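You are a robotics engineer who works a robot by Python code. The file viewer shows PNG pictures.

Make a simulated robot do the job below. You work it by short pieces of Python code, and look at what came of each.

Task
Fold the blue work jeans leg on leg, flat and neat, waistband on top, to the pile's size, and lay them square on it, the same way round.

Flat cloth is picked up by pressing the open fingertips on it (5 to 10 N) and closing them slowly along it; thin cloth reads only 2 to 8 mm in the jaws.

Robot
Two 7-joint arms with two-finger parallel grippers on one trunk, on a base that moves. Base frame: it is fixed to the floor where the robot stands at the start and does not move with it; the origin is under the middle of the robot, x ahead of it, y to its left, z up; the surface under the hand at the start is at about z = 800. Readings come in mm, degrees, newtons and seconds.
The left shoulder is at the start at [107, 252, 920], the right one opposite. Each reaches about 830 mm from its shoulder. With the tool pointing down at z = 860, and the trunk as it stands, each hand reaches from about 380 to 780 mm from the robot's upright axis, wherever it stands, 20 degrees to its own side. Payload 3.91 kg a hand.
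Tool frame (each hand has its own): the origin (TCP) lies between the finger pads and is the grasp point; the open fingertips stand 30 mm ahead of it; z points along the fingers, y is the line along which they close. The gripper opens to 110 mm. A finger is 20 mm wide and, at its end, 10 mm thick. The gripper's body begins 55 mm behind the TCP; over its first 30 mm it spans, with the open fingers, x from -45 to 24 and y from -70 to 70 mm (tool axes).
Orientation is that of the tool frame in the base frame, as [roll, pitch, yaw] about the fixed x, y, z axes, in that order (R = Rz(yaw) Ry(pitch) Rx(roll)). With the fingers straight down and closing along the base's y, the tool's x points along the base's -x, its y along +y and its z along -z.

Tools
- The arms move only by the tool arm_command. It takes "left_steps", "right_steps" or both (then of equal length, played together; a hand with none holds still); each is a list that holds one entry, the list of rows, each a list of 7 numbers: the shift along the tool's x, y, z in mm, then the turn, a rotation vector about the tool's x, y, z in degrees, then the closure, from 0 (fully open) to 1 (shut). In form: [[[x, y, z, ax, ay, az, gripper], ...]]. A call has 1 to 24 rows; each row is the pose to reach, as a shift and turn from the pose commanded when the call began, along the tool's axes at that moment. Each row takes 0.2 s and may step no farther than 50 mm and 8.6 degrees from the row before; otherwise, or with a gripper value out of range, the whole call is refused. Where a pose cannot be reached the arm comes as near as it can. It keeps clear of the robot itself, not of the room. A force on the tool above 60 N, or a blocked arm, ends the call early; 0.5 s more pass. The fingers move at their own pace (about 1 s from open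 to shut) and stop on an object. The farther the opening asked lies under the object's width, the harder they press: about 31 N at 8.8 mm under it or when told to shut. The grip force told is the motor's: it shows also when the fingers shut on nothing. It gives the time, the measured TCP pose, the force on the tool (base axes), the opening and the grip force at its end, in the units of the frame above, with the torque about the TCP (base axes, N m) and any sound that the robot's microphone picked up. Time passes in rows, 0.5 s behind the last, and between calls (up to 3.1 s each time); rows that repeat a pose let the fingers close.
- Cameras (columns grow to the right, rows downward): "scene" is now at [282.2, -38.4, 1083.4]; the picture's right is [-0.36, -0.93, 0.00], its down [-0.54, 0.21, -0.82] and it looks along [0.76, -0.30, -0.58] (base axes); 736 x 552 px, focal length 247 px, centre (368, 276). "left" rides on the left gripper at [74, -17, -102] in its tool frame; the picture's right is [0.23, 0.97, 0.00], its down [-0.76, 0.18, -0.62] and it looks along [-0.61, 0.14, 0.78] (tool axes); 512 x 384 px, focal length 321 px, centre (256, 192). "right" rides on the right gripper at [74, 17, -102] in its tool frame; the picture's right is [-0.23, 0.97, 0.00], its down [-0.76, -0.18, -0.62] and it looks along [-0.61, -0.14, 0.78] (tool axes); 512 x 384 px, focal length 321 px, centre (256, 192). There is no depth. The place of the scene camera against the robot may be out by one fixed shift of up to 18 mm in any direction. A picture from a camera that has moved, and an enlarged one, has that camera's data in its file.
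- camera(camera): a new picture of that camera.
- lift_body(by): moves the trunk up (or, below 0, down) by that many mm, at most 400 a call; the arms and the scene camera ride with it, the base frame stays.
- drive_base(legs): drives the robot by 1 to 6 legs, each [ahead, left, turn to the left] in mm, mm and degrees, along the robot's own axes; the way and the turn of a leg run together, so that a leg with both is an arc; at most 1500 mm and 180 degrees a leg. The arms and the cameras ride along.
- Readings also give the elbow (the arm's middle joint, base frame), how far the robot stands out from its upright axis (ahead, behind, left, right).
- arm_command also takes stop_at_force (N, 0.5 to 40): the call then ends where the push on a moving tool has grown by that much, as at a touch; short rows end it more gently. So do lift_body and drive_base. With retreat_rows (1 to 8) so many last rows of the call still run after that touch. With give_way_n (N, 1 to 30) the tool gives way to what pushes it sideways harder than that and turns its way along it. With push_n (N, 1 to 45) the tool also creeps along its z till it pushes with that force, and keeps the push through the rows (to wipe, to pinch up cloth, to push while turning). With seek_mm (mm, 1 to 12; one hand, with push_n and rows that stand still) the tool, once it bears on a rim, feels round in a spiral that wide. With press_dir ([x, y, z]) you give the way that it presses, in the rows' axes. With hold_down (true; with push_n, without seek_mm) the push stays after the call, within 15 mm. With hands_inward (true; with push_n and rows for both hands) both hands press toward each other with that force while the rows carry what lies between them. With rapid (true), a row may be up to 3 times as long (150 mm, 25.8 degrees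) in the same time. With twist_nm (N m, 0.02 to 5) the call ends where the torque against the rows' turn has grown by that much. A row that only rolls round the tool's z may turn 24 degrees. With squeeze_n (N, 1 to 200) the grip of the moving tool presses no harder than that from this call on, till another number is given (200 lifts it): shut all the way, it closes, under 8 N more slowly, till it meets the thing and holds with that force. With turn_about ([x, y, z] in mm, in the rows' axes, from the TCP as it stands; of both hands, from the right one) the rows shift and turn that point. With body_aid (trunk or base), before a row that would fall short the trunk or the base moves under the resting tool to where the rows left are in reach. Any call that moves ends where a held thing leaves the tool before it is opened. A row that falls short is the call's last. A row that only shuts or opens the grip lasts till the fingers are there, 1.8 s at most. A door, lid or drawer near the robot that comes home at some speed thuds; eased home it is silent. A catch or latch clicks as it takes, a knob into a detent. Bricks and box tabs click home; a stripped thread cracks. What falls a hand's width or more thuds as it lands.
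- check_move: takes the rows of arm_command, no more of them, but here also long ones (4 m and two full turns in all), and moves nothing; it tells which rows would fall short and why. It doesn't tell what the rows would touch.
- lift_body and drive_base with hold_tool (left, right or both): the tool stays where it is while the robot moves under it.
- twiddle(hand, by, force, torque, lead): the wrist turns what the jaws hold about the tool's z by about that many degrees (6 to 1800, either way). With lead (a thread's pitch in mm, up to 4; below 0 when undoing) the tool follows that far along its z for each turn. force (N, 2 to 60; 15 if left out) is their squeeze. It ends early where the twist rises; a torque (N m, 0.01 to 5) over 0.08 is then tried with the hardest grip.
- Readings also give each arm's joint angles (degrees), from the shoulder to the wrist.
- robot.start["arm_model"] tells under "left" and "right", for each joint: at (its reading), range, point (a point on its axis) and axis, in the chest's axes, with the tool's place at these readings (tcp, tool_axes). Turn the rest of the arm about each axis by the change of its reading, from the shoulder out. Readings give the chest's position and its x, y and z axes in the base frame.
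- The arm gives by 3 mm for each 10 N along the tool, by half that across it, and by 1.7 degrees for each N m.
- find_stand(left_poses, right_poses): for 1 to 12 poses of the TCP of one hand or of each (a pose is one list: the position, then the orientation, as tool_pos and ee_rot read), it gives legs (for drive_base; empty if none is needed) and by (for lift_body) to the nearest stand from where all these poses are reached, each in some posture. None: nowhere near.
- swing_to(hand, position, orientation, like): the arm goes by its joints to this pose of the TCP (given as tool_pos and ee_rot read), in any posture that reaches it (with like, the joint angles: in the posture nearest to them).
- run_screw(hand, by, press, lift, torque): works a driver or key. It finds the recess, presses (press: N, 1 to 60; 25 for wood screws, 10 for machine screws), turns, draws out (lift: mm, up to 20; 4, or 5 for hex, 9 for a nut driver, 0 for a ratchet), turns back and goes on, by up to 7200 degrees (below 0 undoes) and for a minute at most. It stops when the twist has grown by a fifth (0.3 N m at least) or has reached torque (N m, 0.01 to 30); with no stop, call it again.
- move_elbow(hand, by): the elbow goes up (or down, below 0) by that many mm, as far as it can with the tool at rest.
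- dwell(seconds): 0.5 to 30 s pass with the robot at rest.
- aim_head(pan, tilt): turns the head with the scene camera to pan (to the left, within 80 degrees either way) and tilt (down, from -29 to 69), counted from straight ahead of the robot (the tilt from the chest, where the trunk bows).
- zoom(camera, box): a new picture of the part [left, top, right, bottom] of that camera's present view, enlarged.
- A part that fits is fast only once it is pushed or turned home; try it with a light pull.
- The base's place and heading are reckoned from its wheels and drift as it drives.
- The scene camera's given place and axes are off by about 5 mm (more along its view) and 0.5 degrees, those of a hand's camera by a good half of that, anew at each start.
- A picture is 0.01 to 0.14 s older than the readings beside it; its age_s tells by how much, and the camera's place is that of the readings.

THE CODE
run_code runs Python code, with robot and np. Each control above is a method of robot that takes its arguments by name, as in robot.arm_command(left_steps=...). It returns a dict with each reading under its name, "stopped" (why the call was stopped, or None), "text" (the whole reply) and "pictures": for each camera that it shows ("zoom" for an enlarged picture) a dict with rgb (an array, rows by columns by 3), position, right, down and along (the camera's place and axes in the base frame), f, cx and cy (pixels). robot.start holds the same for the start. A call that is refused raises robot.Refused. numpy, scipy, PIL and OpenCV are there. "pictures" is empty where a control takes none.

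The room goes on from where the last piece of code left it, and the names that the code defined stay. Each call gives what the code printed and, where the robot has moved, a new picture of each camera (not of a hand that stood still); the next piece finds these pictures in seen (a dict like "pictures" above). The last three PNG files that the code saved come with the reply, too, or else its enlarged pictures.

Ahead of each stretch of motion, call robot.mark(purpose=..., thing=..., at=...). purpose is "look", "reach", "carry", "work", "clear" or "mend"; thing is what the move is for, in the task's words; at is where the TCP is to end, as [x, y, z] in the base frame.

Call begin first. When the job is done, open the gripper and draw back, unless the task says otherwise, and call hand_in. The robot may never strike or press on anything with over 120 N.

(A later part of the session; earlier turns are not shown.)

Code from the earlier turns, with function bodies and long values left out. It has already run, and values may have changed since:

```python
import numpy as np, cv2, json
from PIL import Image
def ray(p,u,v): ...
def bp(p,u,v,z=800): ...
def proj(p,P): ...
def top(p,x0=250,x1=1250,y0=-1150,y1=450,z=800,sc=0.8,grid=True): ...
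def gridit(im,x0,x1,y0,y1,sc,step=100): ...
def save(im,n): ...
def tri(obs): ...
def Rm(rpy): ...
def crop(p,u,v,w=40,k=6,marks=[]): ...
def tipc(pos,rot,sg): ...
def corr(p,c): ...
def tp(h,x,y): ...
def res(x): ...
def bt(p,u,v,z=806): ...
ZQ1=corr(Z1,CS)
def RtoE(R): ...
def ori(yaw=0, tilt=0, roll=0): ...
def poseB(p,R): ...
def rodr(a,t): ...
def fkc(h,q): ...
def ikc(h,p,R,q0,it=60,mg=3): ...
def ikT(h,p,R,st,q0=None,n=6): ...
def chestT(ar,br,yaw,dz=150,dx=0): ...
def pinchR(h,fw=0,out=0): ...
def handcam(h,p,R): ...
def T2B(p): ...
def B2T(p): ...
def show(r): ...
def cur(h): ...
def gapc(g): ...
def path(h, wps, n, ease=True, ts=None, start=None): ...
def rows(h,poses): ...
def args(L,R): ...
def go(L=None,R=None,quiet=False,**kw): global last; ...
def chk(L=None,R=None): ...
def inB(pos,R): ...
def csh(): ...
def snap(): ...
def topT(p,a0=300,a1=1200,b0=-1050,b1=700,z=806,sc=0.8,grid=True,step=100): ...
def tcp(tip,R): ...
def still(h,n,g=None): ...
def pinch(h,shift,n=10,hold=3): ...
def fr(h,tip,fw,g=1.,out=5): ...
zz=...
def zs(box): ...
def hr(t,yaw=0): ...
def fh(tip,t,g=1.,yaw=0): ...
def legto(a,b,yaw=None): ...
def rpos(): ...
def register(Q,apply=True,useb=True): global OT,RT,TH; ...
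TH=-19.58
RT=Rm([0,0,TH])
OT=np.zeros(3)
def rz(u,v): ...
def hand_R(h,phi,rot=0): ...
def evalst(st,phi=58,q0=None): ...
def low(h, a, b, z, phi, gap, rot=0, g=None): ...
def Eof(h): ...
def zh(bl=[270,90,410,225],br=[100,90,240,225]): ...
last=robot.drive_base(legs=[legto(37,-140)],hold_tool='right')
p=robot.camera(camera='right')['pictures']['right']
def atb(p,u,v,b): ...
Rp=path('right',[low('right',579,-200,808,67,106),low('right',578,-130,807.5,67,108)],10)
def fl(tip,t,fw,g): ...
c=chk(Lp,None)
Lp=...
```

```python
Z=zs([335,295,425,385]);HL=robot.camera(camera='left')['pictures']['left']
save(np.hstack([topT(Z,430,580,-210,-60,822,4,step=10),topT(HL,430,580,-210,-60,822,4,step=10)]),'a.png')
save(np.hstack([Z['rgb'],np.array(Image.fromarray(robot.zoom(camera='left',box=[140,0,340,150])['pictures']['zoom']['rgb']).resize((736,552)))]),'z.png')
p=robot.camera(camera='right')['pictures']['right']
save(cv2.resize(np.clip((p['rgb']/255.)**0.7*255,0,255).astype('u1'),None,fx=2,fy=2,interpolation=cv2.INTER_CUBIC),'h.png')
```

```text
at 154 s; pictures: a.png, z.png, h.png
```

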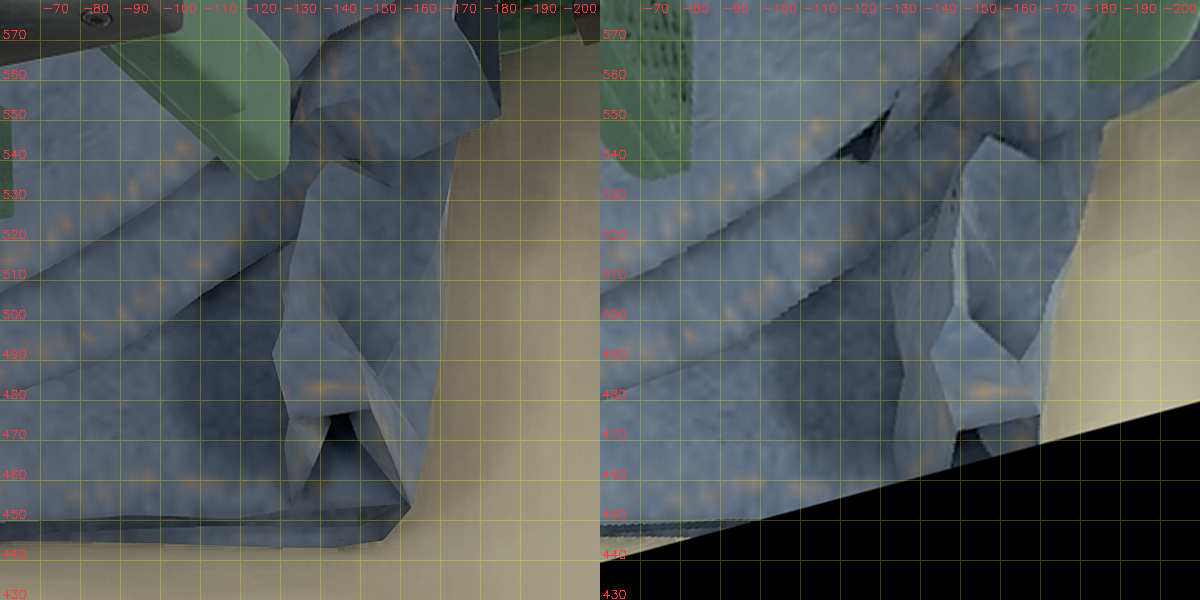

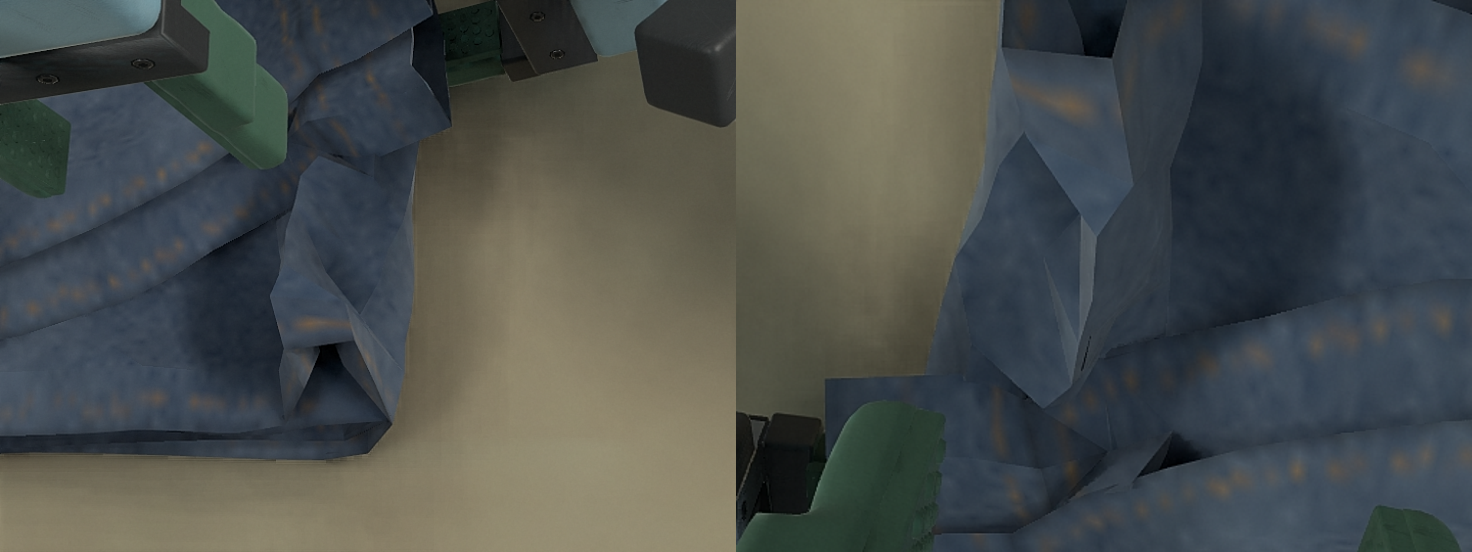

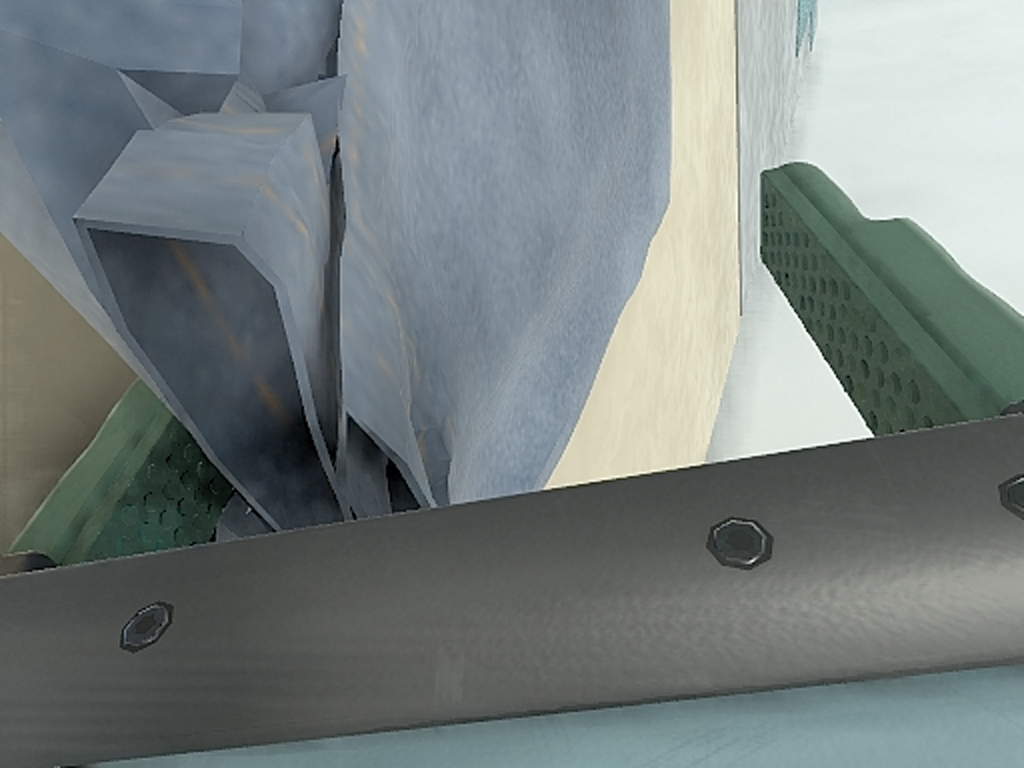

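```python
robot.mark(purpose="reach",thing="folded jeans",at=T2B([570,212,871]).round(0).tolist())
n=18
Lp=path('left',[(tcp([530,120,925],hr(-32)),hr(-32),gapc(70)),low('left',568,232,870,42,79),low('left',570,220,821,45,79)],n)
E0=Eof('right');Rp=[]
for i in range(1,n+1):
    u=min(1,i/14);gap=106.9+(13-106.9)*u
    Rp.append(low('right',578,E0[1],E0[2]+(826-E0[2])*u**1.2,67-7*u,gap,g=(gapc(gap) if i<15 else 1.)))
c=chk(Lp,Rp)
if 'every row' in c['text']:
    go(Lp,Rp);print(Eof('left'),Eof('right'))
    Z=zs([150,225,430,435]);save(Z['rgb'],'z.png');save(topT(Z,400,780,-230,250,816,2.2,step=20),'a.png')
```

```text
every row is in reach
stopped: None | t 157.5
left T [569.5 212.3 871.8] z [-0.   -0.71 -0.71] y [-0.    0.71 -0.71] F [-0.2 -1.  -0.8] gap 78.1 grip 0.0 q [107.0, 64.7, -80.0, 83.3, 128.5, -75.2, 9.4] elb [ 268.  407. 1032.]
right T [ 578.2 -150.9  848.7] z [-0.    0.87 -0.5 ] y [-0.    0.5   0.87] F [-0.2  1.8 -0.1] gap 15.2 grip 31.1 q [101.1, 36.9, -82.5, 93.8, 119.3, -40.2, 34.0] elb [ 390. -559.  973.]
robot T [  40.7 -135.3] 1.2 chest [  97.6 -135.9 1080.3] [-333.0, 181.0] [590.0, 310.0, 610.0, 500.0] [0.0, 48.0]
["left joints allow a turn about the tool's z of: [190.0, -170.0]", "right joints allow a turn about the tool's z of: [160.0, -210.0]"]
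[569.39140549 220.22330905 821.57385339] [ 578.16077712 -129.67802685  825.38615612]
at 158 s; pictures: scene, right, left, z.png, a.png
```

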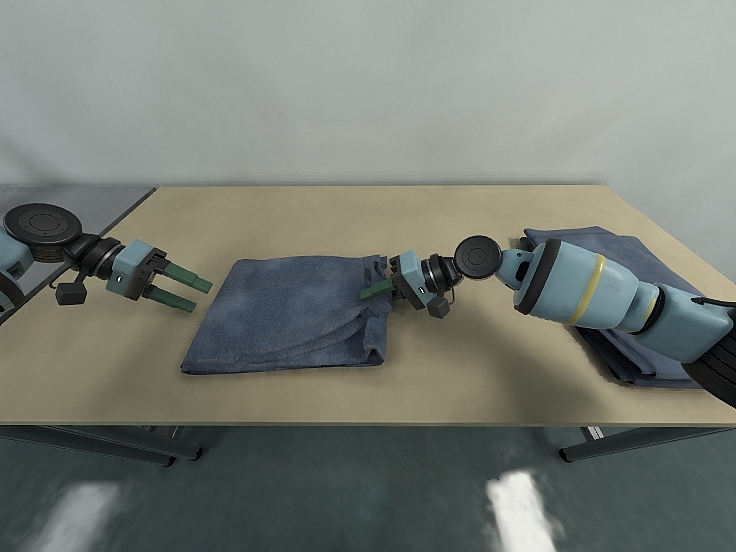

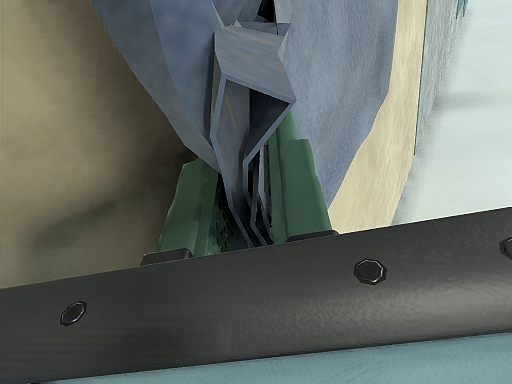

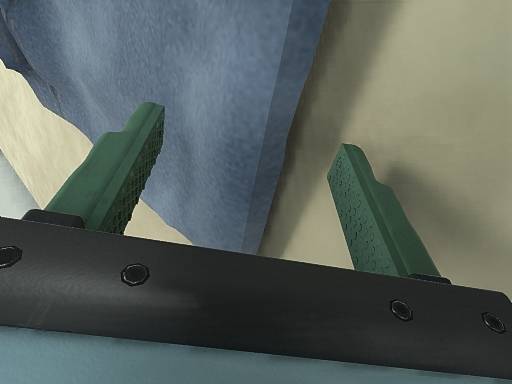

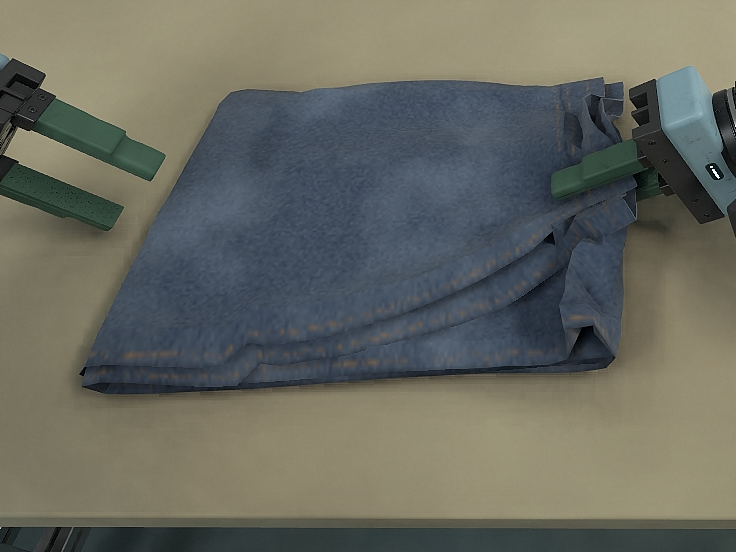

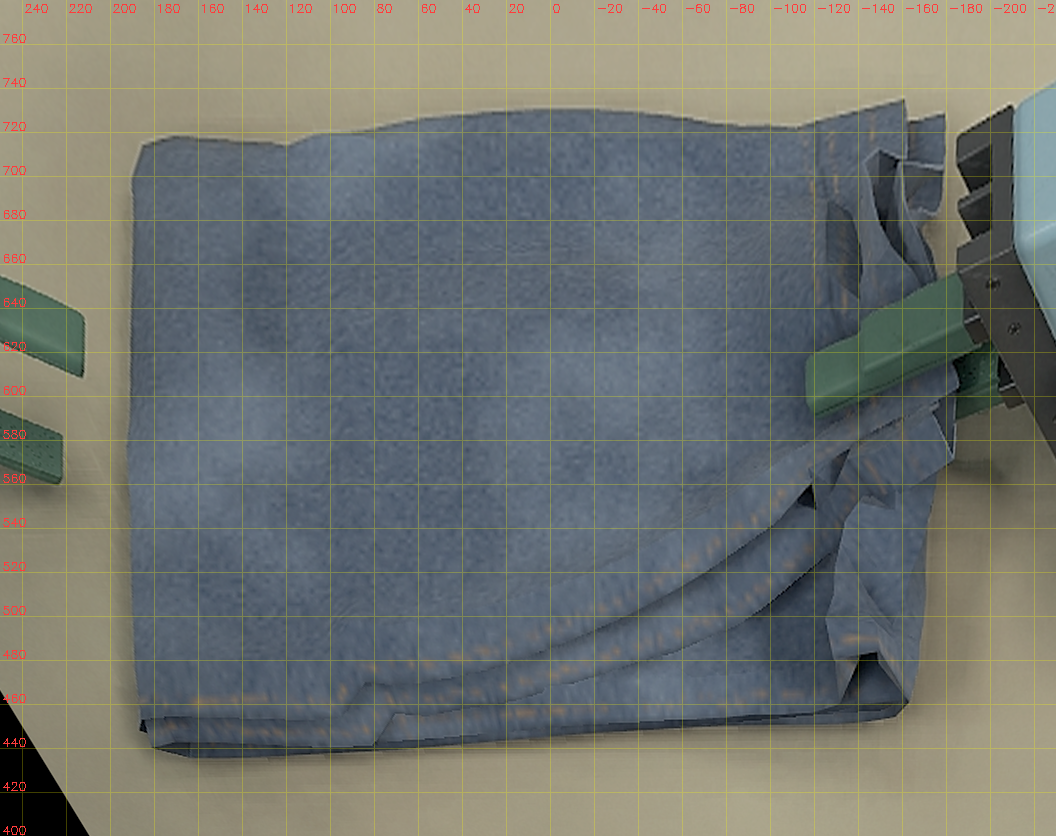

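```python
robot.mark(purpose="reach",thing="folded jeans",at=T2B([572,165,862]).round(0).tolist())
go(path('left',[low('left',572,208,814,45,78.1)],2),None,quiet=True)
go(still('left',6),None,push_n=4,quiet=True);EL=Eof('left');print(EL,RT.T@last['left_ft_force'])
if last['left_ft_force'][2]>1.5:
    zl=EL[2]
    go(path('left',[low('left',572,177,zl+0.8,45,78.1),low('left',572,166,zl+4,54,78.1),low('left',572,155,zl+6,60,78.1)],12,ts=[0.42,0.72,1]),None);print(Eof('left'))
    save(np.hstack([np.array(Image.fromarray(np.clip((robot.zoom(camera='left',box=[200,60,440,240])['pictures']['zoom']['rgb']/255.)**0.7*255,0,255).astype('u1')).resize((736,552))),robot.zoom(camera='scene',box=[140,240,300,360])['pictures']['zoom']['rgb']]),'z.png')
```

```text
[572.03897773 203.72889422 810.10032846] [-1.62505864  2.18155551  4.3       ]
stopped: None | t 162.7
left T [572.  159.1 864.9] z [ 0.   -0.87 -0.5 ] y [-0.    0.5  -0.87] F [-0.6 -0.2 -0.9] gap 78.2 grip 0.4 q [97.5, 61.6, -74.1, 83.3, 140.2, -69.3, 3.7] elb [ 275.  398. 1002.]
right T [ 578.1 -151.   848.8] z [-0.    0.87 -0.5 ] y [-0.    0.5   0.87] F [-0.1  1.  -0.2] gap 15.2 grip 31.0 q [101.1, 36.9, -82.5, 93.9, 119.3, -40.3, 34.0] elb [ 390. -559.  973.]
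robot T [  40.7 -135.3] 1.2 chest [  97.6 -135.7 1080.3] [-333.0, 181.0] [590.0, 310.0, 600.0, 500.0] [0.0, 48.0]
["left joints allow a turn about the tool's z of: [180.0, -180.0]"]
[572.07000673 153.38148592 814.33556172]
at 163 s; pictures: scene, left, z.png
```

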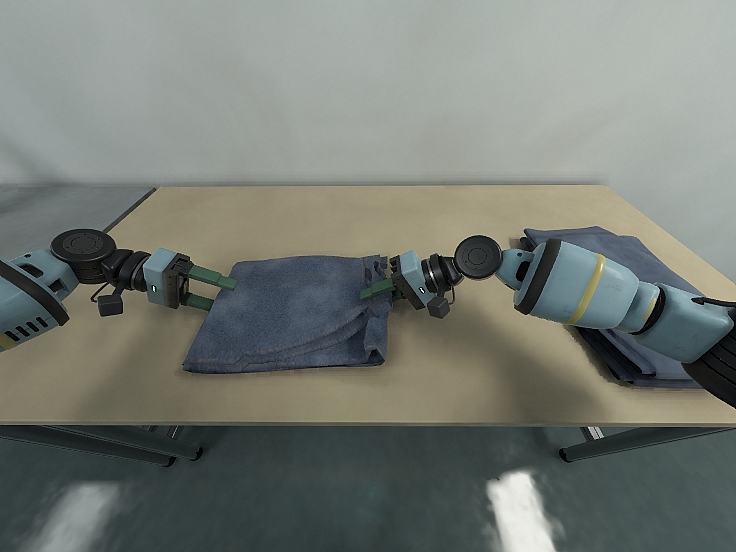

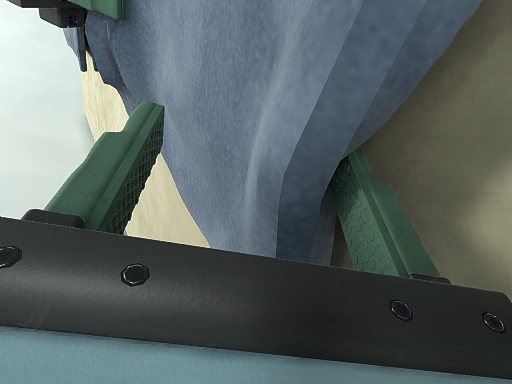

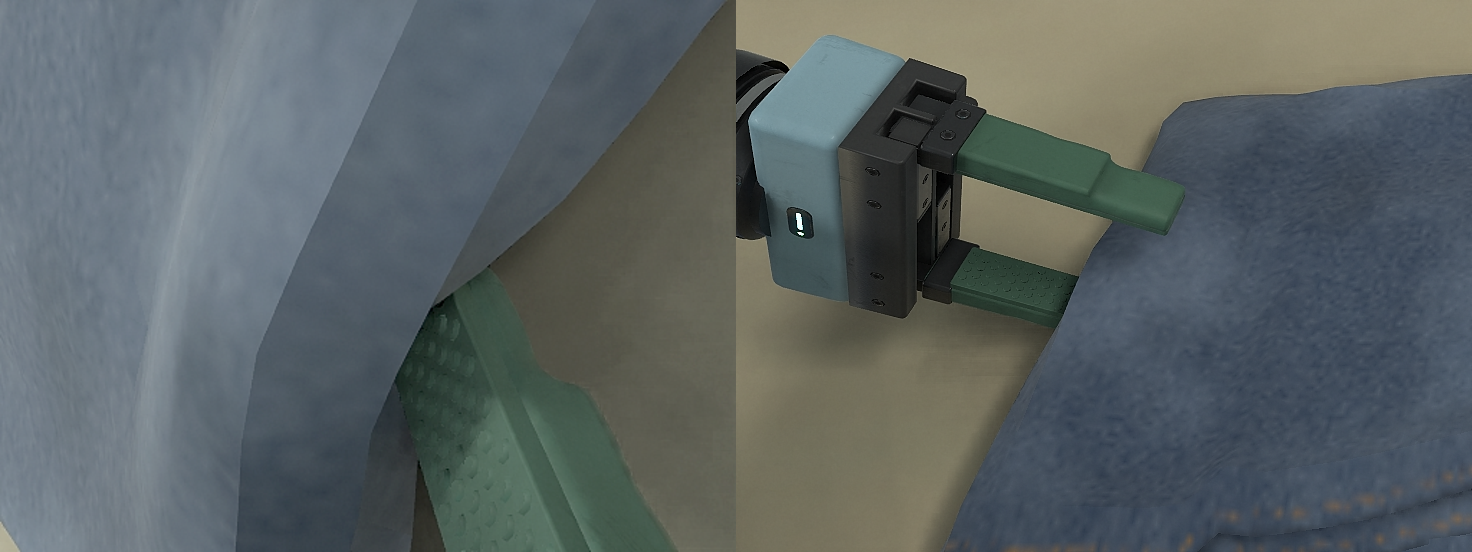

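```python
E0=Eof('left');Lp=[];n=14
for i in range(1,n+1):
    u=min(1,i/11);gap=78+(9-78)*u
    Lp.append(low('left',572,E0[1],E0[2]+(829-E0[2])*u**2,60-3*u,gap,g=(gapc(gap) if i<11 else 1.)))
go(Lp,None);print(Eof('left'))
save(np.hstack([np.array(Image.fromarray(np.clip((robot.zoom(camera='left',box=[130,70,370,250])['pictures']['zoom']['rgb']/255.)**0.7*255,0,255).astype('u1')).resize((736,552))),robot.zoom(camera='scene',box=[140,240,300,360])['pictures']['zoom']['rgb']]),'z.png')
```

```text
stopped: None | t 165.7
left T [571.8 172.9 849.9] z [-0.   -0.84 -0.54] y [ 0.    0.54 -0.84] F [-0.1 -4.6 -0.9] gap 12.1 grip 29.1 q [99.0, 61.7, -77.1, 81.5, 138.8, -70.3, 2.3] elb [ 275.  398. 1004.]
right T [ 578.3 -150.2  848.4] z [-0.    0.87 -0.5 ] y [-0.    0.5   0.87] F [-0.2  3.3 -0.3] gap 15.2 grip 30.8 q [101.2, 36.9, -82.5, 93.9, 119.2, -40.2, 34.1] elb [ 391. -558.  973.]
robot T [  40.7 -135.3] 1.2 chest [  97.8 -135.8 1079.7] [-333.0, 181.0] [590.0, 310.0, 600.0, 500.0] [0.0, 48.0]
['left_mean force: [-1.55, -4.02, -0.9]', 'right_mean force: [0.84, 3.06, -0.2]', "left joints allow a turn about the tool's z of: [180.0, -180.0]"]
[571.69319407 152.03123191 826.91866359]
at 166 s; pictures: scene, left, z.png
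```

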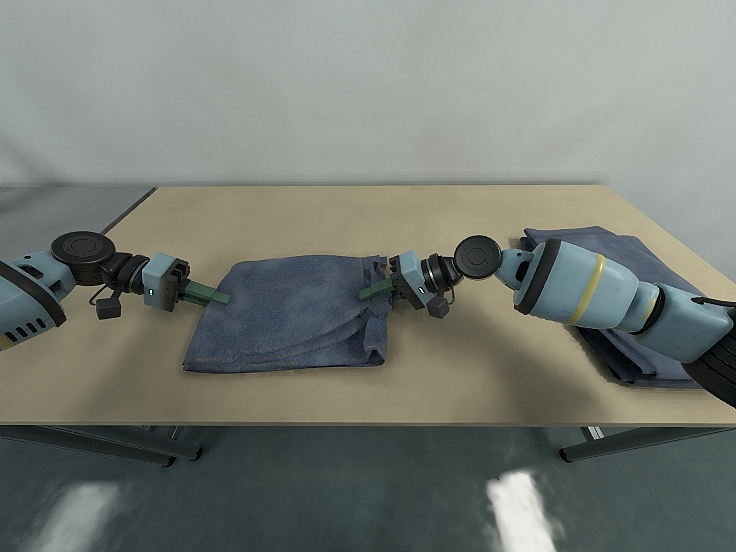

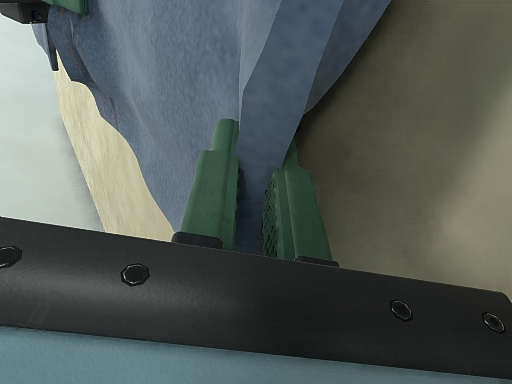

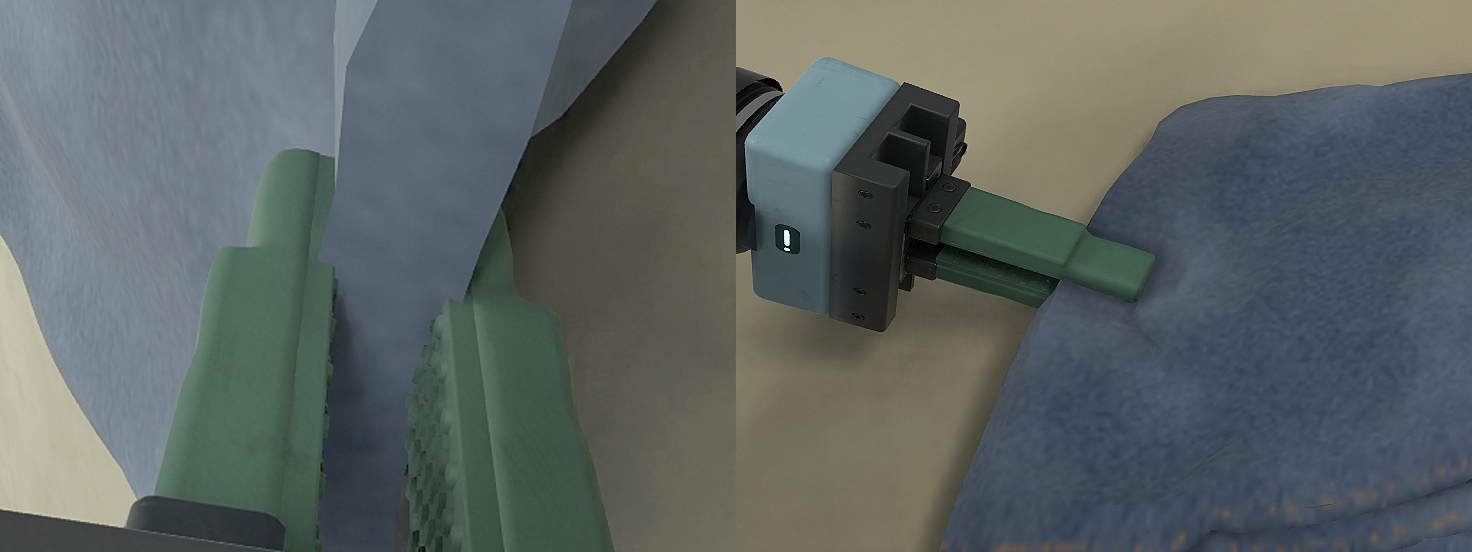

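```python
def tipof(h):
    p,R=cur(h);return p+30*R[:,2]
TL=tipof('left');TR=tipof('right');print(TL,TR)
def hp(h,tip,phi,rot=0,g=1.):
    R=hand_R(h,phi,rot);return (tcp(tip,R),R,g)
robot.mark(purpose="carry",thing="folded jeans",at=T2B([578,-140,985]).round(0).tolist())
Lp=path('left',[hp('left',[572,TL[1]-11,885],54),hp('left',[572,TL[1]-13,973],52)],12)
Rp=path('right',[hp('right',[578,TR[1]+11,879],55),hp('right',[578,TR[1]+13,967],52)],12)
go(Lp,Rp)
zz([[100,170,480,455]])
```

```text
[571.68831845 147.68228399 833.69281507] [ 578.23565377 -124.21219002  833.4       ]
stopped: None | t 168.9
left T [571.7 157.9 991.7] z [ 0.01 -0.79 -0.62] y [ 0.    0.62 -0.79] F [-0.3 -3.7 -3.8] gap 11.9 grip 28.9 q [115.0, 62.8, -73.9, 88.5, 133.8, -77.8, 22.9] elb [ 281.  403. 1058.]
right T [ 577.6 -135.2  986. ] z [ 0.    0.79 -0.61] y [-0.    0.61  0.79] F [ 0.2  2.4 -3.6] gap 15.1 grip 30.6 q [121.7, 34.5, -84.4, 96.9, 117.8, -49.7, 54.5] elb [ 414. -546. 1073.]
robot T [  40.7 -135.3] 1.2 chest [  97.8 -136.  1080.7] [-333.0, 181.0] [590.0, 310.0, 600.0, 480.0] [0.0, 48.0]
["left joints allow a turn about the tool's z of: [200.0, -160.0]", "right joints allow a turn about the tool's z of: [140.0, -230.0]"]
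at 169 s; pictures: scene, right, left, z.png
```

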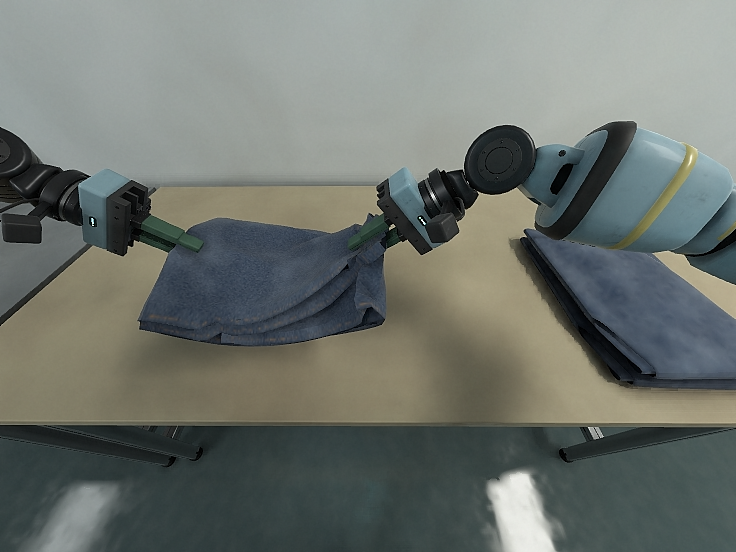

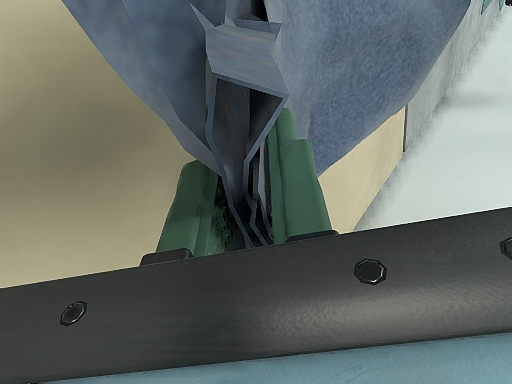

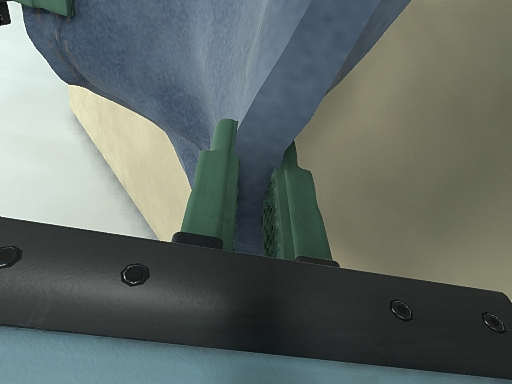

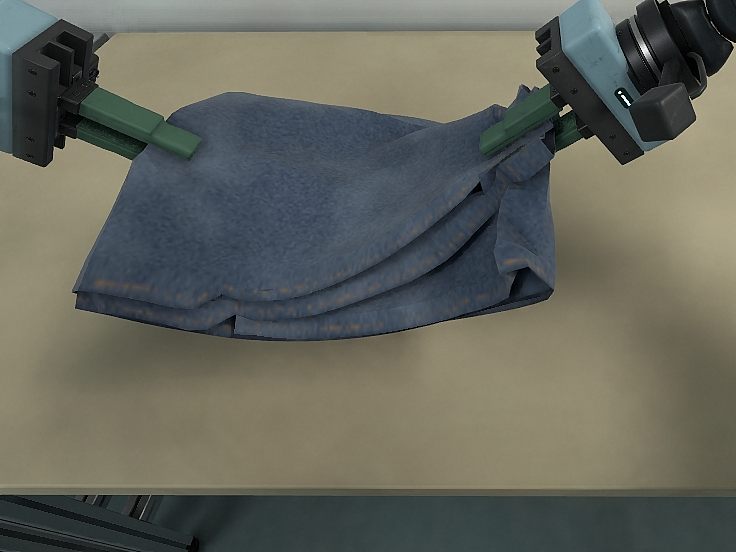

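```python
Q=snap();register(Q)
ZP2=zs([496,215,736,395]);save(ZP2['rgb'],'p.png')
RTn=RT.copy()
a1=topT(ZP2,380,850,-880,-480,848,1.8,step=20)
RT=Rm([0,0,-20.3]);a2=topT(ZQ1,380,850,-880,-480,848,1.8,step=20);RT=RTn
save(np.hstack([a1,a2]),'a.png')
print(B2T(Q['position']),[bt(Q,260,346,z).tolist() for z in (860,880,900)])
```

```text
far 19 a at b=0: 1111.1 slope deg 1.03 b range -620.0 540.0
near 24 a at b=0: 366.7 slope deg -0.29 b range -620.0 380.0
left 8 b at a=730: 612.4 slope deg -2.26
[ 280.21977669 -140.13646042 1230.91553048] [[466.0, 40.0, 860.0], [456.0, 30.0, 880.0], [446.0, 21.0, 900.0]]
at 170 s; pictures: p.png, a.png
```

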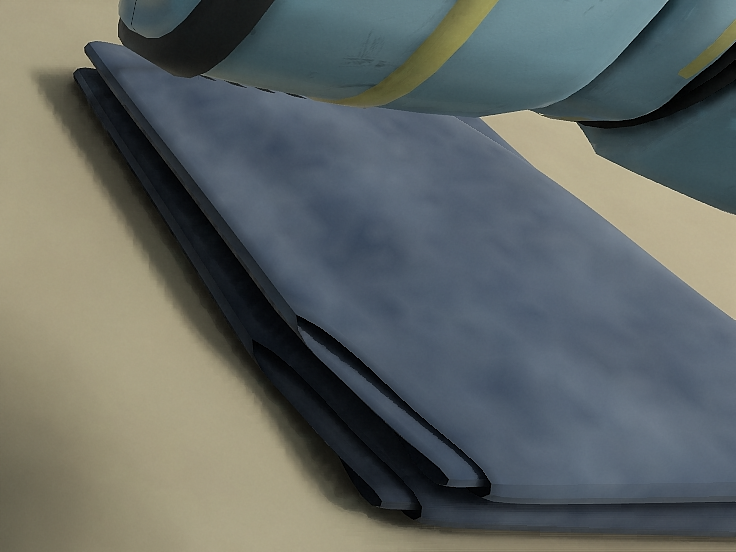

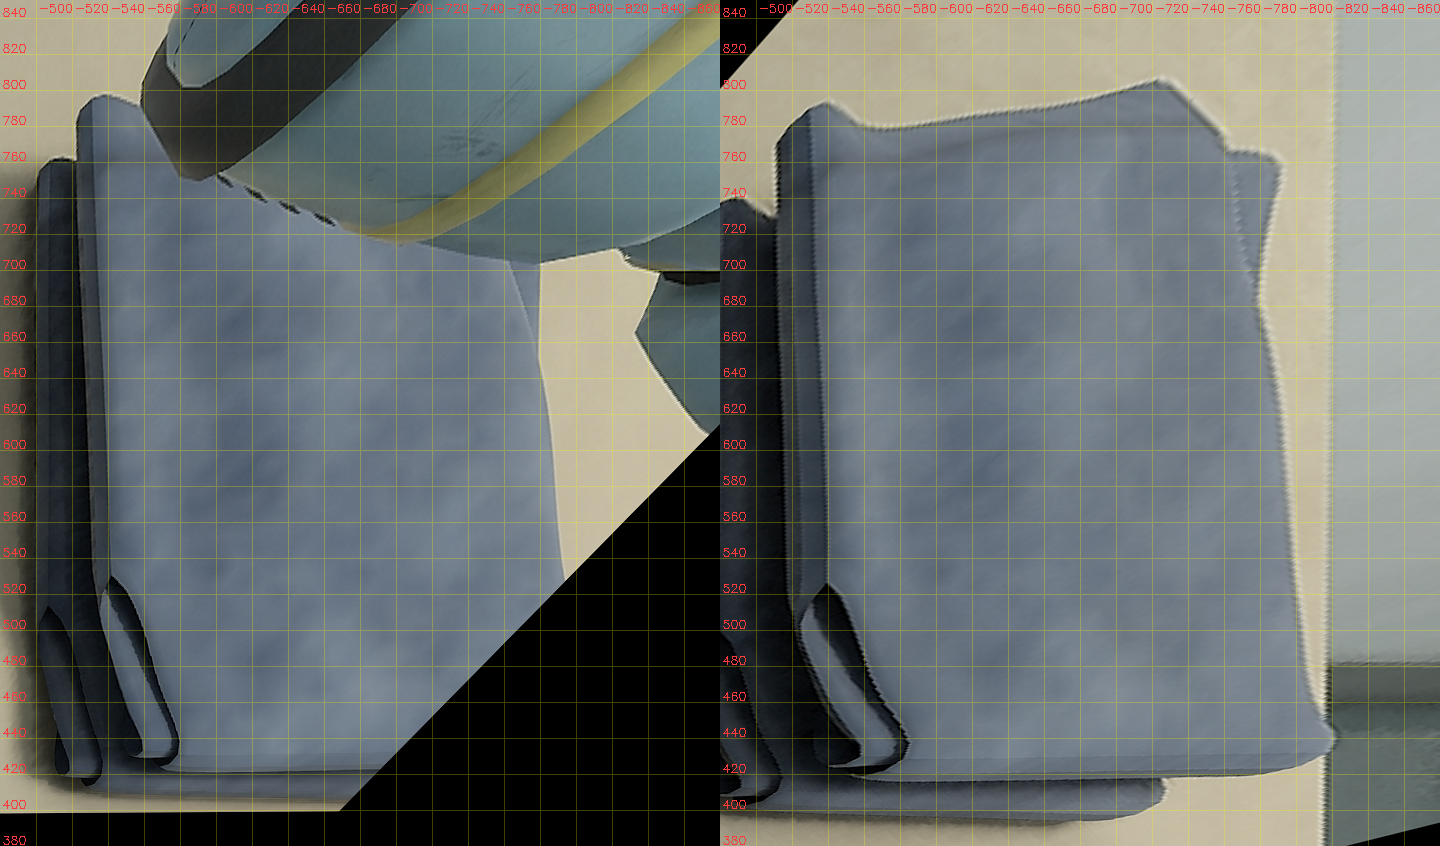

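```python
def evalst(st):
    out={};tot=0
    for h,tips in (('left',[([475,-678,1005],52),([462,-678,885],65),([385,-678,915],62)]),('right',[([721,-672,1000],52),([734,-672,880],62),([815,-672,915],58)])):
        q=np.array([120,50,-85,90,120,-85,0.]);es=[];els=[]
        for t,phi in tips:
            R=hand_R(h,phi,90);q,e=ikT(h,tcp(t,R),R,st,q0=q);es.append(round(e));A,c=chestT(*st);els.append((A@fkc(h,q)[2][3]+c).round(0).tolist());es.append(q.round(0).tolist())
        print(' ',h,es,els[-1])
for st in ((450,-1215,82,150),(470,-1210,80,150),(480,-1215,85,150)):
    print(st,(Rm([0,0,st[2]]).T@(np.array([598,-675,0])-[st[0],st[1],0])).round(0));evalst(st)
print('leg',bt(Q,565,458,0),bt(Q,168,462,0))
```

```text
(450, -1215, 82, 150) [555. -71.   0.]
  left [0, [128.0, 45.0, -85.0, 104.0, 119.0, -50.0, 60.0], 0, [104.0, 51.0, -81.0, 105.0, 125.0, -35.0, 35.0], 0, [106.0, 61.0, -78.0, 107.0, 130.0, -45.0, 32.0]] [-38.0, -885.0, 1022.0]
  right [0, [123.0, 49.0, -80.0, 77.0, 137.0, -81.0, 21.0], 0, [106.0, 49.0, -79.0, 72.0, 143.0, -76.0, 3.0], 0, [112.0, 51.0, -79.0, 62.0, 141.0, -89.0, 1.0]] [981.0, -980.0, 1034.0]
(470, -1210, 80, 150) [549. -33.   0.]
  left [0, [127.0, 52.0, -84.0, 108.0, 120.0, -51.0, 60.0], 0, [103.0, 57.0, -81.0, 109.0, 128.0, -35.0, 32.0], 0, [105.0, 68.0, -78.0, 110.0, 133.0, -45.0, 29.0]] [-31.0, -892.0, 1029.0]
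  right [0, [123.0, 45.0, -80.0, 78.0, 136.0, -79.0, 23.0], 0, [106.0, 46.0, -79.0, 74.0, 141.0, -74.0, 5.0], 0, [112.0, 48.0, -79.0, 64.0, 140.0, -86.0, 3.0]] [1000.0, -981.0, 1032.0]
(480, -1215, 85, 150) [548. -70.   0.]
  left [0, [127.0, 45.0, -84.0, 102.0, 122.0, -53.0, 56.0], 0, [103.0, 50.0, -80.0, 103.0, 128.0, -39.0, 31.0], 0, [106.0, 60.0, -77.0, 104.0, 133.0, -49.0, 28.0]] [-19.0, -905.0, 1020.0]
  right [0, [123.0, 52.0, -80.0, 84.0, 136.0, -77.0, 26.0], 0, [105.0, 54.0, -79.0, 80.0, 143.0, -70.0, 6.0], 0, [111.0, 57.0, -79.0, 71.0, 141.0, -83.0, 5.0]] [1018.0, -980.0, 1034.0]
leg [ 419. -921.    0.] [394. 675.   0.]
at 170 s; pictures: none, as the robot has not moved
```

```python
(ra,rb),ry=rpos()
Cn=np.array([ra,rb,0])+Rm([0,0,ry])@[555,-52,0];rot=ry+9
def ham(C,rot,half,zl,zr,phi,g=1.):
    Rz=Rm([0,0,rot]);C=np.array([C[0],C[1],0.])
    return hp('left',C+Rz@[-3,half,0]+[0,0,zl],phi,rot,g),hp('right',C+Rz@[3,-half,0]+[0,0,zr],phi,rot,g)
robot.mark(purpose="carry",thing="folded jeans",at=T2B([745,-672,1020]).round(0).tolist())
l,r_=ham(Cn,rot,123,1008,1002,52)
Lp=path('left',[l],11);Rp=path('right',[r_],11)
c=chk(Lp,Rp)
if 'every row' in c['text']:
    go(Lp,Rp)
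    S0=np.array([598,-675,0])-Rm([0,0,ry])@[555,-52,0];th=np.radians(81-ry)
    legs=[legto(S0[0],S0[1]),[float(-52*th),float(-555*th),float(np.degrees(th))]];print(legs)
    last=robot.drive_base(legs=legs);show(last)
    Q=snap();register(Q);save(topT(Q,300,1200,-1050,100,800,0.9),'a.png')
```

```text
every row is in reach
stopped: None | t 173.1
left T [ 567.1  -31.7 1026.7] z [ 0.13 -0.78 -0.62] y [-0.11  0.61 -0.79] F [ 0.1 -3.2 -3.8] gap 11.2 grip 26.5 q [123.4, 48.1, -79.6, 104.9, 117.6, -53.9, 60.2] elb [ 348.  349. 1083.]
right T [ 625.3 -320.  1020.6] z [-0.14  0.78 -0.61] y [-0.1   0.6   0.79] F [-0.4  2.5 -3.6] gap 15.1 grip 31.0 q [120.1, 45.1, -75.3, 75.8, 133.6, -82.0, 23.6] elb [ 379. -597. 1071.]
robot T [  40.7 -135.3] 1.2 chest [  97.8 -136.2 1081.4] [-333.0, 181.0] [660.0, 310.0, 550.0, 540.0] [0.0, 48.0]
["left joints allow a turn about the tool's z of: [240.0, -140.0]", "right joints allow a turn about the tool's z of: [160.0, -200.0]"]
[[-8.923327979559158, -499.07577690425563, 0.0], [-72.44233406497743, -773.1826039627399, 79.82]]
stopped: stopped in leg 2: the robot was blocked (the scanner: something stands in the base's way); the commanded pose is now the measured one | t 185.8
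left T [ 480.8 -586.1 1024.2] z [ 0.58 -0.53 -0.62] y [-0.46  0.41 -0.79] F [ 2.  -2.  -3.5] gap 10.9 grip 25.3 q [123.2, 47.9, -79.7, 104.9, 117.1, -53.4, 60.8] elb [  74. -415. 1082.]
right T [ 699.6 -777.8 1019.9] z [-0.58  0.53 -0.61] y [-0.44  0.43  0.79] F [-1.4  1.6 -3.8] gap 15.0 grip 30.9 q [120.1, 44.9, -75.4, 75.7, 133.7, -81.7, 24.3] elb [  673. -1148.  1071.]
robot T [ 121.2 -989.6] 38.5 chest [ 168.9 -953.  1081.4] [-334.0, 180.0] [660.0, 310.0, 550.0, 540.0] [0.0, 48.0]
['stops so far: 1', "stopped in leg 2: the robot was blocked (the scanner: something stands in the base's way); the commanded pose is now the measured one"]
far 31 a at b=0: 1106.2 slope deg -0.60 b range -900.0 540.0
near 27 a at b=0: 359.0 slope deg -0.51 b range -900.0 460.0
right 17 b at a=730: -951.6 slope deg 0.93
at 186 s; pictures: scene, right, left, a.png
```

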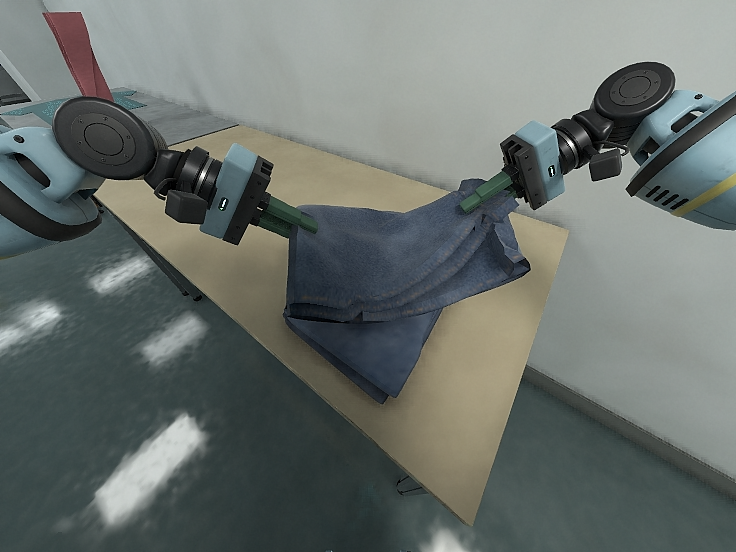

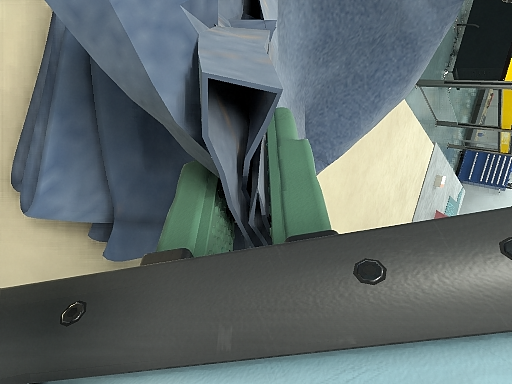

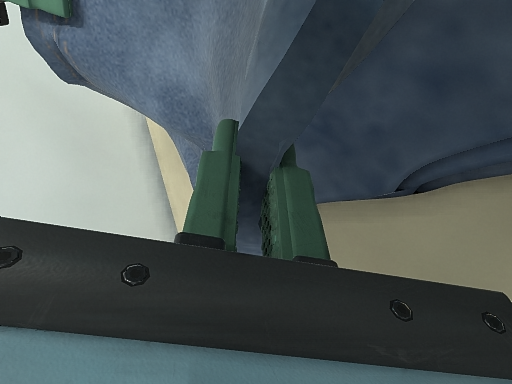

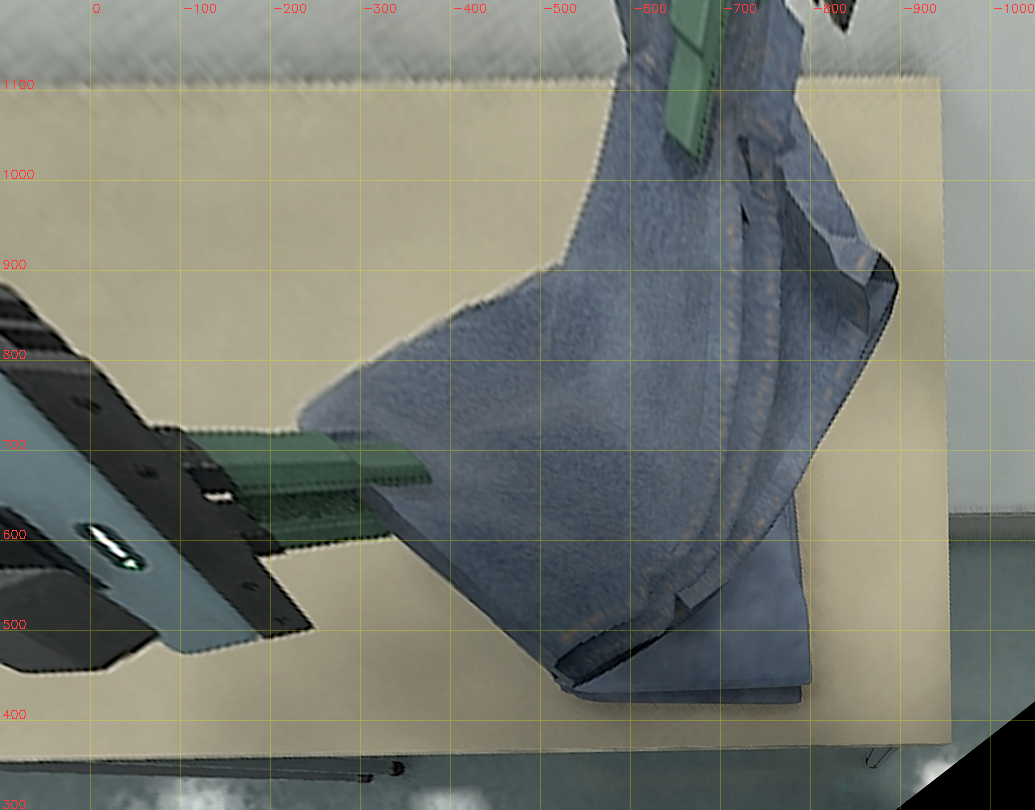

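```python
print(last['text'][-700:])
z1=robot.zoom(camera='scene',box=[330,440,480,552])['pictures']['zoom']
save(np.clip((z1['rgb']/255.)**0.6*255,0,255).astype('u1'),'z.png')
robot.mark(purpose="look",thing="floor beside the table",at=last['right_tool_pos'])
last=robot.aim_head(pan=-62,tilt=55);show(last)
```

```text
t_ee_rot: [127.7, -0.9, -152.8]
right_ft_force: [-0.8, 2.0, -3.8]
right_wrist_torque: [-0.02, 0.11, -0.11]
right_finger_gap: 15.0
right_grasp_force: 30.9
right_joint angles: [120.1, 44.9, -75.4, 75.7, 133.7, -81.7, 24.3]
right_elbow: [248.9, -1307.0, 1070.8]
trunk travel left (down, up): [-334.0, 180.0]
robot x, y, heading: [-217.5, -973.0, 18.9]
stands out: [660.0, 310.0, 550.0, 540.0]
chest position: [-160.2, -954.5, 1081.4]
chest axes: [[0.8044, 0.2757, -0.5262], [-0.3242, 0.946, 0.0001], [0.4978, 0.1706, 0.8504]]
head pan, tilt: [0.0, 48.0]
stops so far: 1
stopped in leg 2: the robot was blocked (the scanner: something stands in the base's way); the commanded pose is now the measured one
stopped: None | t 188.1
left T [ 480.7 -586.1 1024.3] z [ 0.58 -0.53 -0.62] y [-0.46  0.41 -0.79] F [ 1.9 -2.1 -3.5] gap 10.9 grip 25.4 q [123.2, 47.9, -79.7, 104.9, 117.1, -53.4, 60.8] elb [  74. -415. 1082.]
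right T [ 699.4 -778.2 1019.7] z [-0.58  0.53 -0.61] y [-0.44  0.43  0.79] F [-1.5  1.6 -3.7] gap 15.0 grip 31.2 q [120.0, 45.0, -75.4, 75.8, 133.7, -81.7, 24.3] elb [  673. -1149.  1071.]
robot T [ 121.2 -989.6] 38.5 chest [ 168.8 -953.  1081.4] [-334.0, 180.0] [660.0, 310.0, 550.0, 540.0] [-62.0, 55.0]
['stops so far: 1']
at 188 s; pictures: scene, z.png
```

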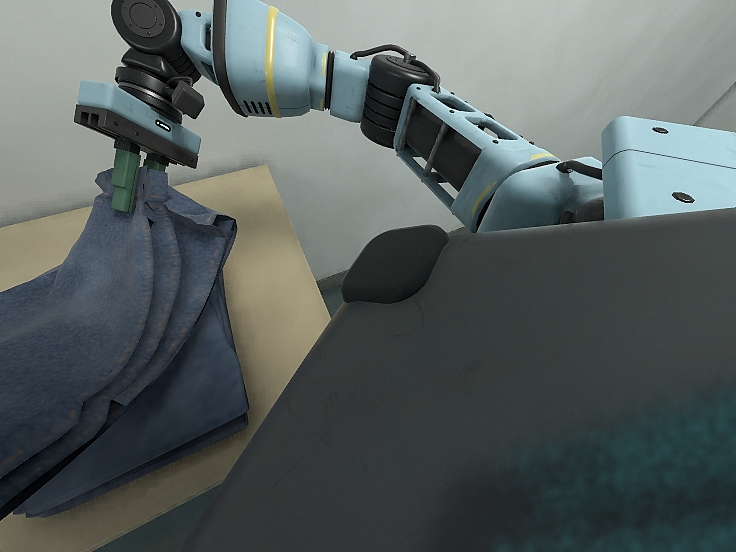

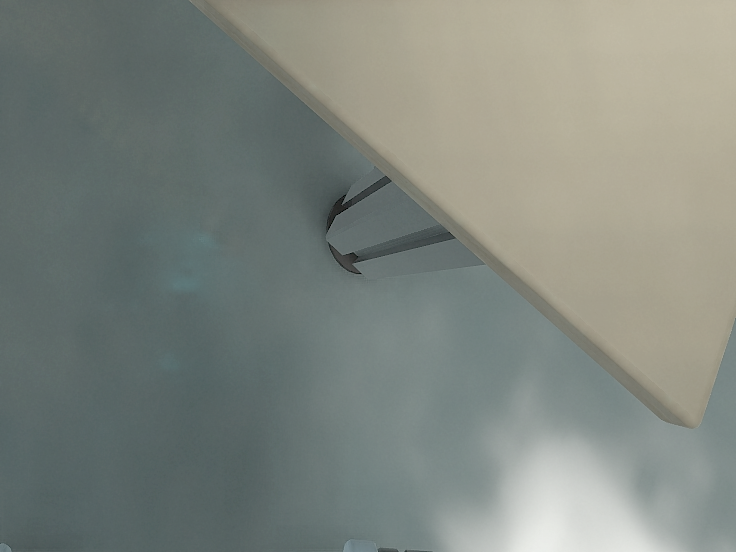

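```python
Qs=Q
print('leg now',bt(Qs,402,488,0),'toes',[ (Rm([0,0,38.5]).T@(bt(Qs,*q,z)-[121.2,-989.6,0])).round(0) for q in ((330,550),(404,550)) for z in (30,430)])
for st in ((490,-1260,83,150),(490,-1280,85,150)):
    print(st,(Rm([0,0,st[2]]).T@(np.array([598,-675,0])-[st[0],st[1],0])).round(0));evalst(st)
```

```text
leg now [ 422. -915.    0.] toes [array([130., 126.,  30.]), array([167.,  81., 430.]), array([ 127., -117.,   30.]), array([165., -81., 430.])]
(490, -1260, 83, 150) [594. -36.   0.]
  left [0, [126.0, 45.0, -83.0, 94.0, 125.0, -57.0, 49.0], 0, [103.0, 49.0, -78.0, 93.0, 133.0, -45.0, 25.0], 0, [106.0, 58.0, -76.0, 94.0, 136.0, -54.0, 24.0]] [8.0, -927.0, 1019.0]
  right [0, [124.0, 40.0, -80.0, 68.0, 135.0, -81.0, 21.0], 0, [107.0, 41.0, -78.0, 63.0, 141.0, -76.0, 4.0], 0, [113.0, 43.0, -78.0, 54.0, 139.0, -88.0, 2.0]] [986.0, -980.0, 1033.0]
(490, -1280, 85, 150) [612. -55.   0.]
  left [0, [125.0, 39.0, -83.0, 86.0, 126.0, -60.0, 45.0], 0, [103.0, 43.0, -77.0, 86.0, 134.0, -49.0, 22.0], 0, [107.0, 52.0, -76.0, 86.0, 136.0, -58.0, 22.0]] [23.0, -937.0, 1015.0]
  right [0, [124.0, 40.0, -80.0, 64.0, 135.0, -82.0, 20.0], 0, [107.0, 41.0, -78.0, 59.0, 141.0, -78.0, 3.0], 0, [113.0, 42.0, -78.0, 48.0, 139.0, -90.0, 0.0]] [972.0, -979.0, 1035.0]
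at 188 s; pictures: none, as the robot has not moved
```

```python
def reapply(o):
    global RT,OT,TH
    sl=np.mean([o[k][0] for k in ('near','far') if k in o]);ang=-np.degrees(sl)
    an=np.polyval(o['near'],-700) if 'near' in o else np.polyval(o['far'],-700)-748
    br=np.polyval(o['right'],600-730)
    # table point (366,-700)/(600,-969.5) were seen at (an,.)/(.,br)
    Rz=Rm([0,0,ang]);t=np.zeros(3)
    t[0]=an-(Rz@[366,-700,0])[0];t[1]=br-(Rz@[600,-969.5,0])[1]
    OT=OT+RT@t;TH+=ang;RT=Rm([0,0,TH]);print('turn %.2f'%ang,'shift',t.round(1))
reapply(register(Qs));register(Qs);print(rpos())
robot.mark(purpose="carry",thing="folded jeans",at=T2B([745,-730,1020]).round(0).tolist())
last=robot.aim_head(pan=0,tilt=52)
(ra,rb),ry=rpos()
Cc=Rm([0,0,ry]).T@(np.array([598,-675,0])-[ra,rb,0]);back=675-Cc[0];th=np.radians(85-ry);print(Cc,back)
legs=[[float(-back),0,0],[float(Cc[1]*th),float(-675*th),float(np.degrees(th))],[62,0,0]];print(legs)
last=robot.drive_base(legs=legs);show(last)
Q=snap();o=register(Q);save(topT(Q,300,1200,-1050,100,800,0.9),'a.png')
```

```text
far 31 a at b=0: 1106.2 slope deg -0.60 b range -900.0 540.0
near 27 a at b=0: 359.0 slope deg -0.51 b range -900.0 460.0
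right 17 b at a=730: -951.6 slope deg 0.93
turn 0.55 shift [-7.5 10.   0. ]
far 32 a at b=0: 1113.4 slope deg -0.07 b range -900.0 540.0
near 26 a at b=0: 364.7 slope deg -0.21 b range -900.0 420.0
left 9 b at a=730: 628.7 slope deg 0.06
right 17 b at a=730: -968.7 slope deg 0.38
(array([  118.97519789, -1000.78832312]), np.float64(37.92677902832786))
[578.10035081 -37.45366352   0.        ] 96.899649190079
[[-96.899649190079, 0, 0], [-30.771281826519647, -554.5683194453031, 47.07322097167214], [62, 0, 0]]
stopped: None | t 197.2
left T [ 463.8 -750.7 1025.1] z [ 0.78  0.08 -0.61] y [-0.61 -0.07 -0.79] F [ 3.  -0.  -3.5] gap 10.6 grip 24.5 q [123.2, 48.0, -79.7, 105.0, 117.1, -53.5, 60.8] elb [  67. -940. 1082.]
right T [ 753.1 -713.8 1019.9] z [-0.79 -0.08 -0.61] y [-0.61 -0.04  0.79] F [-2.2 -0.3 -3.6] gap 14.9 grip 31.8 q [120.0, 45.0, -75.4, 75.8, 133.7, -81.7, 24.4] elb [1013. -979. 1071.]
robot T [  532.2 -1283.8] 86.8 chest [  532.4 -1227.1  1081.5] [-334.0, 180.0] [660.0, 310.0, 550.0, 540.0] [0.0, 52.0]
['stops so far: 1']
far 32 a at b=0: 1091.4 slope deg -0.60 b range -900.0 540.0
near 24 a at b=0: 347.3 slope deg -1.05 b range -900.0 540.0
right 10 b at a=730: -957.8 slope deg 0.94
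at 198 s; pictures: scene, right, left, a.png
```

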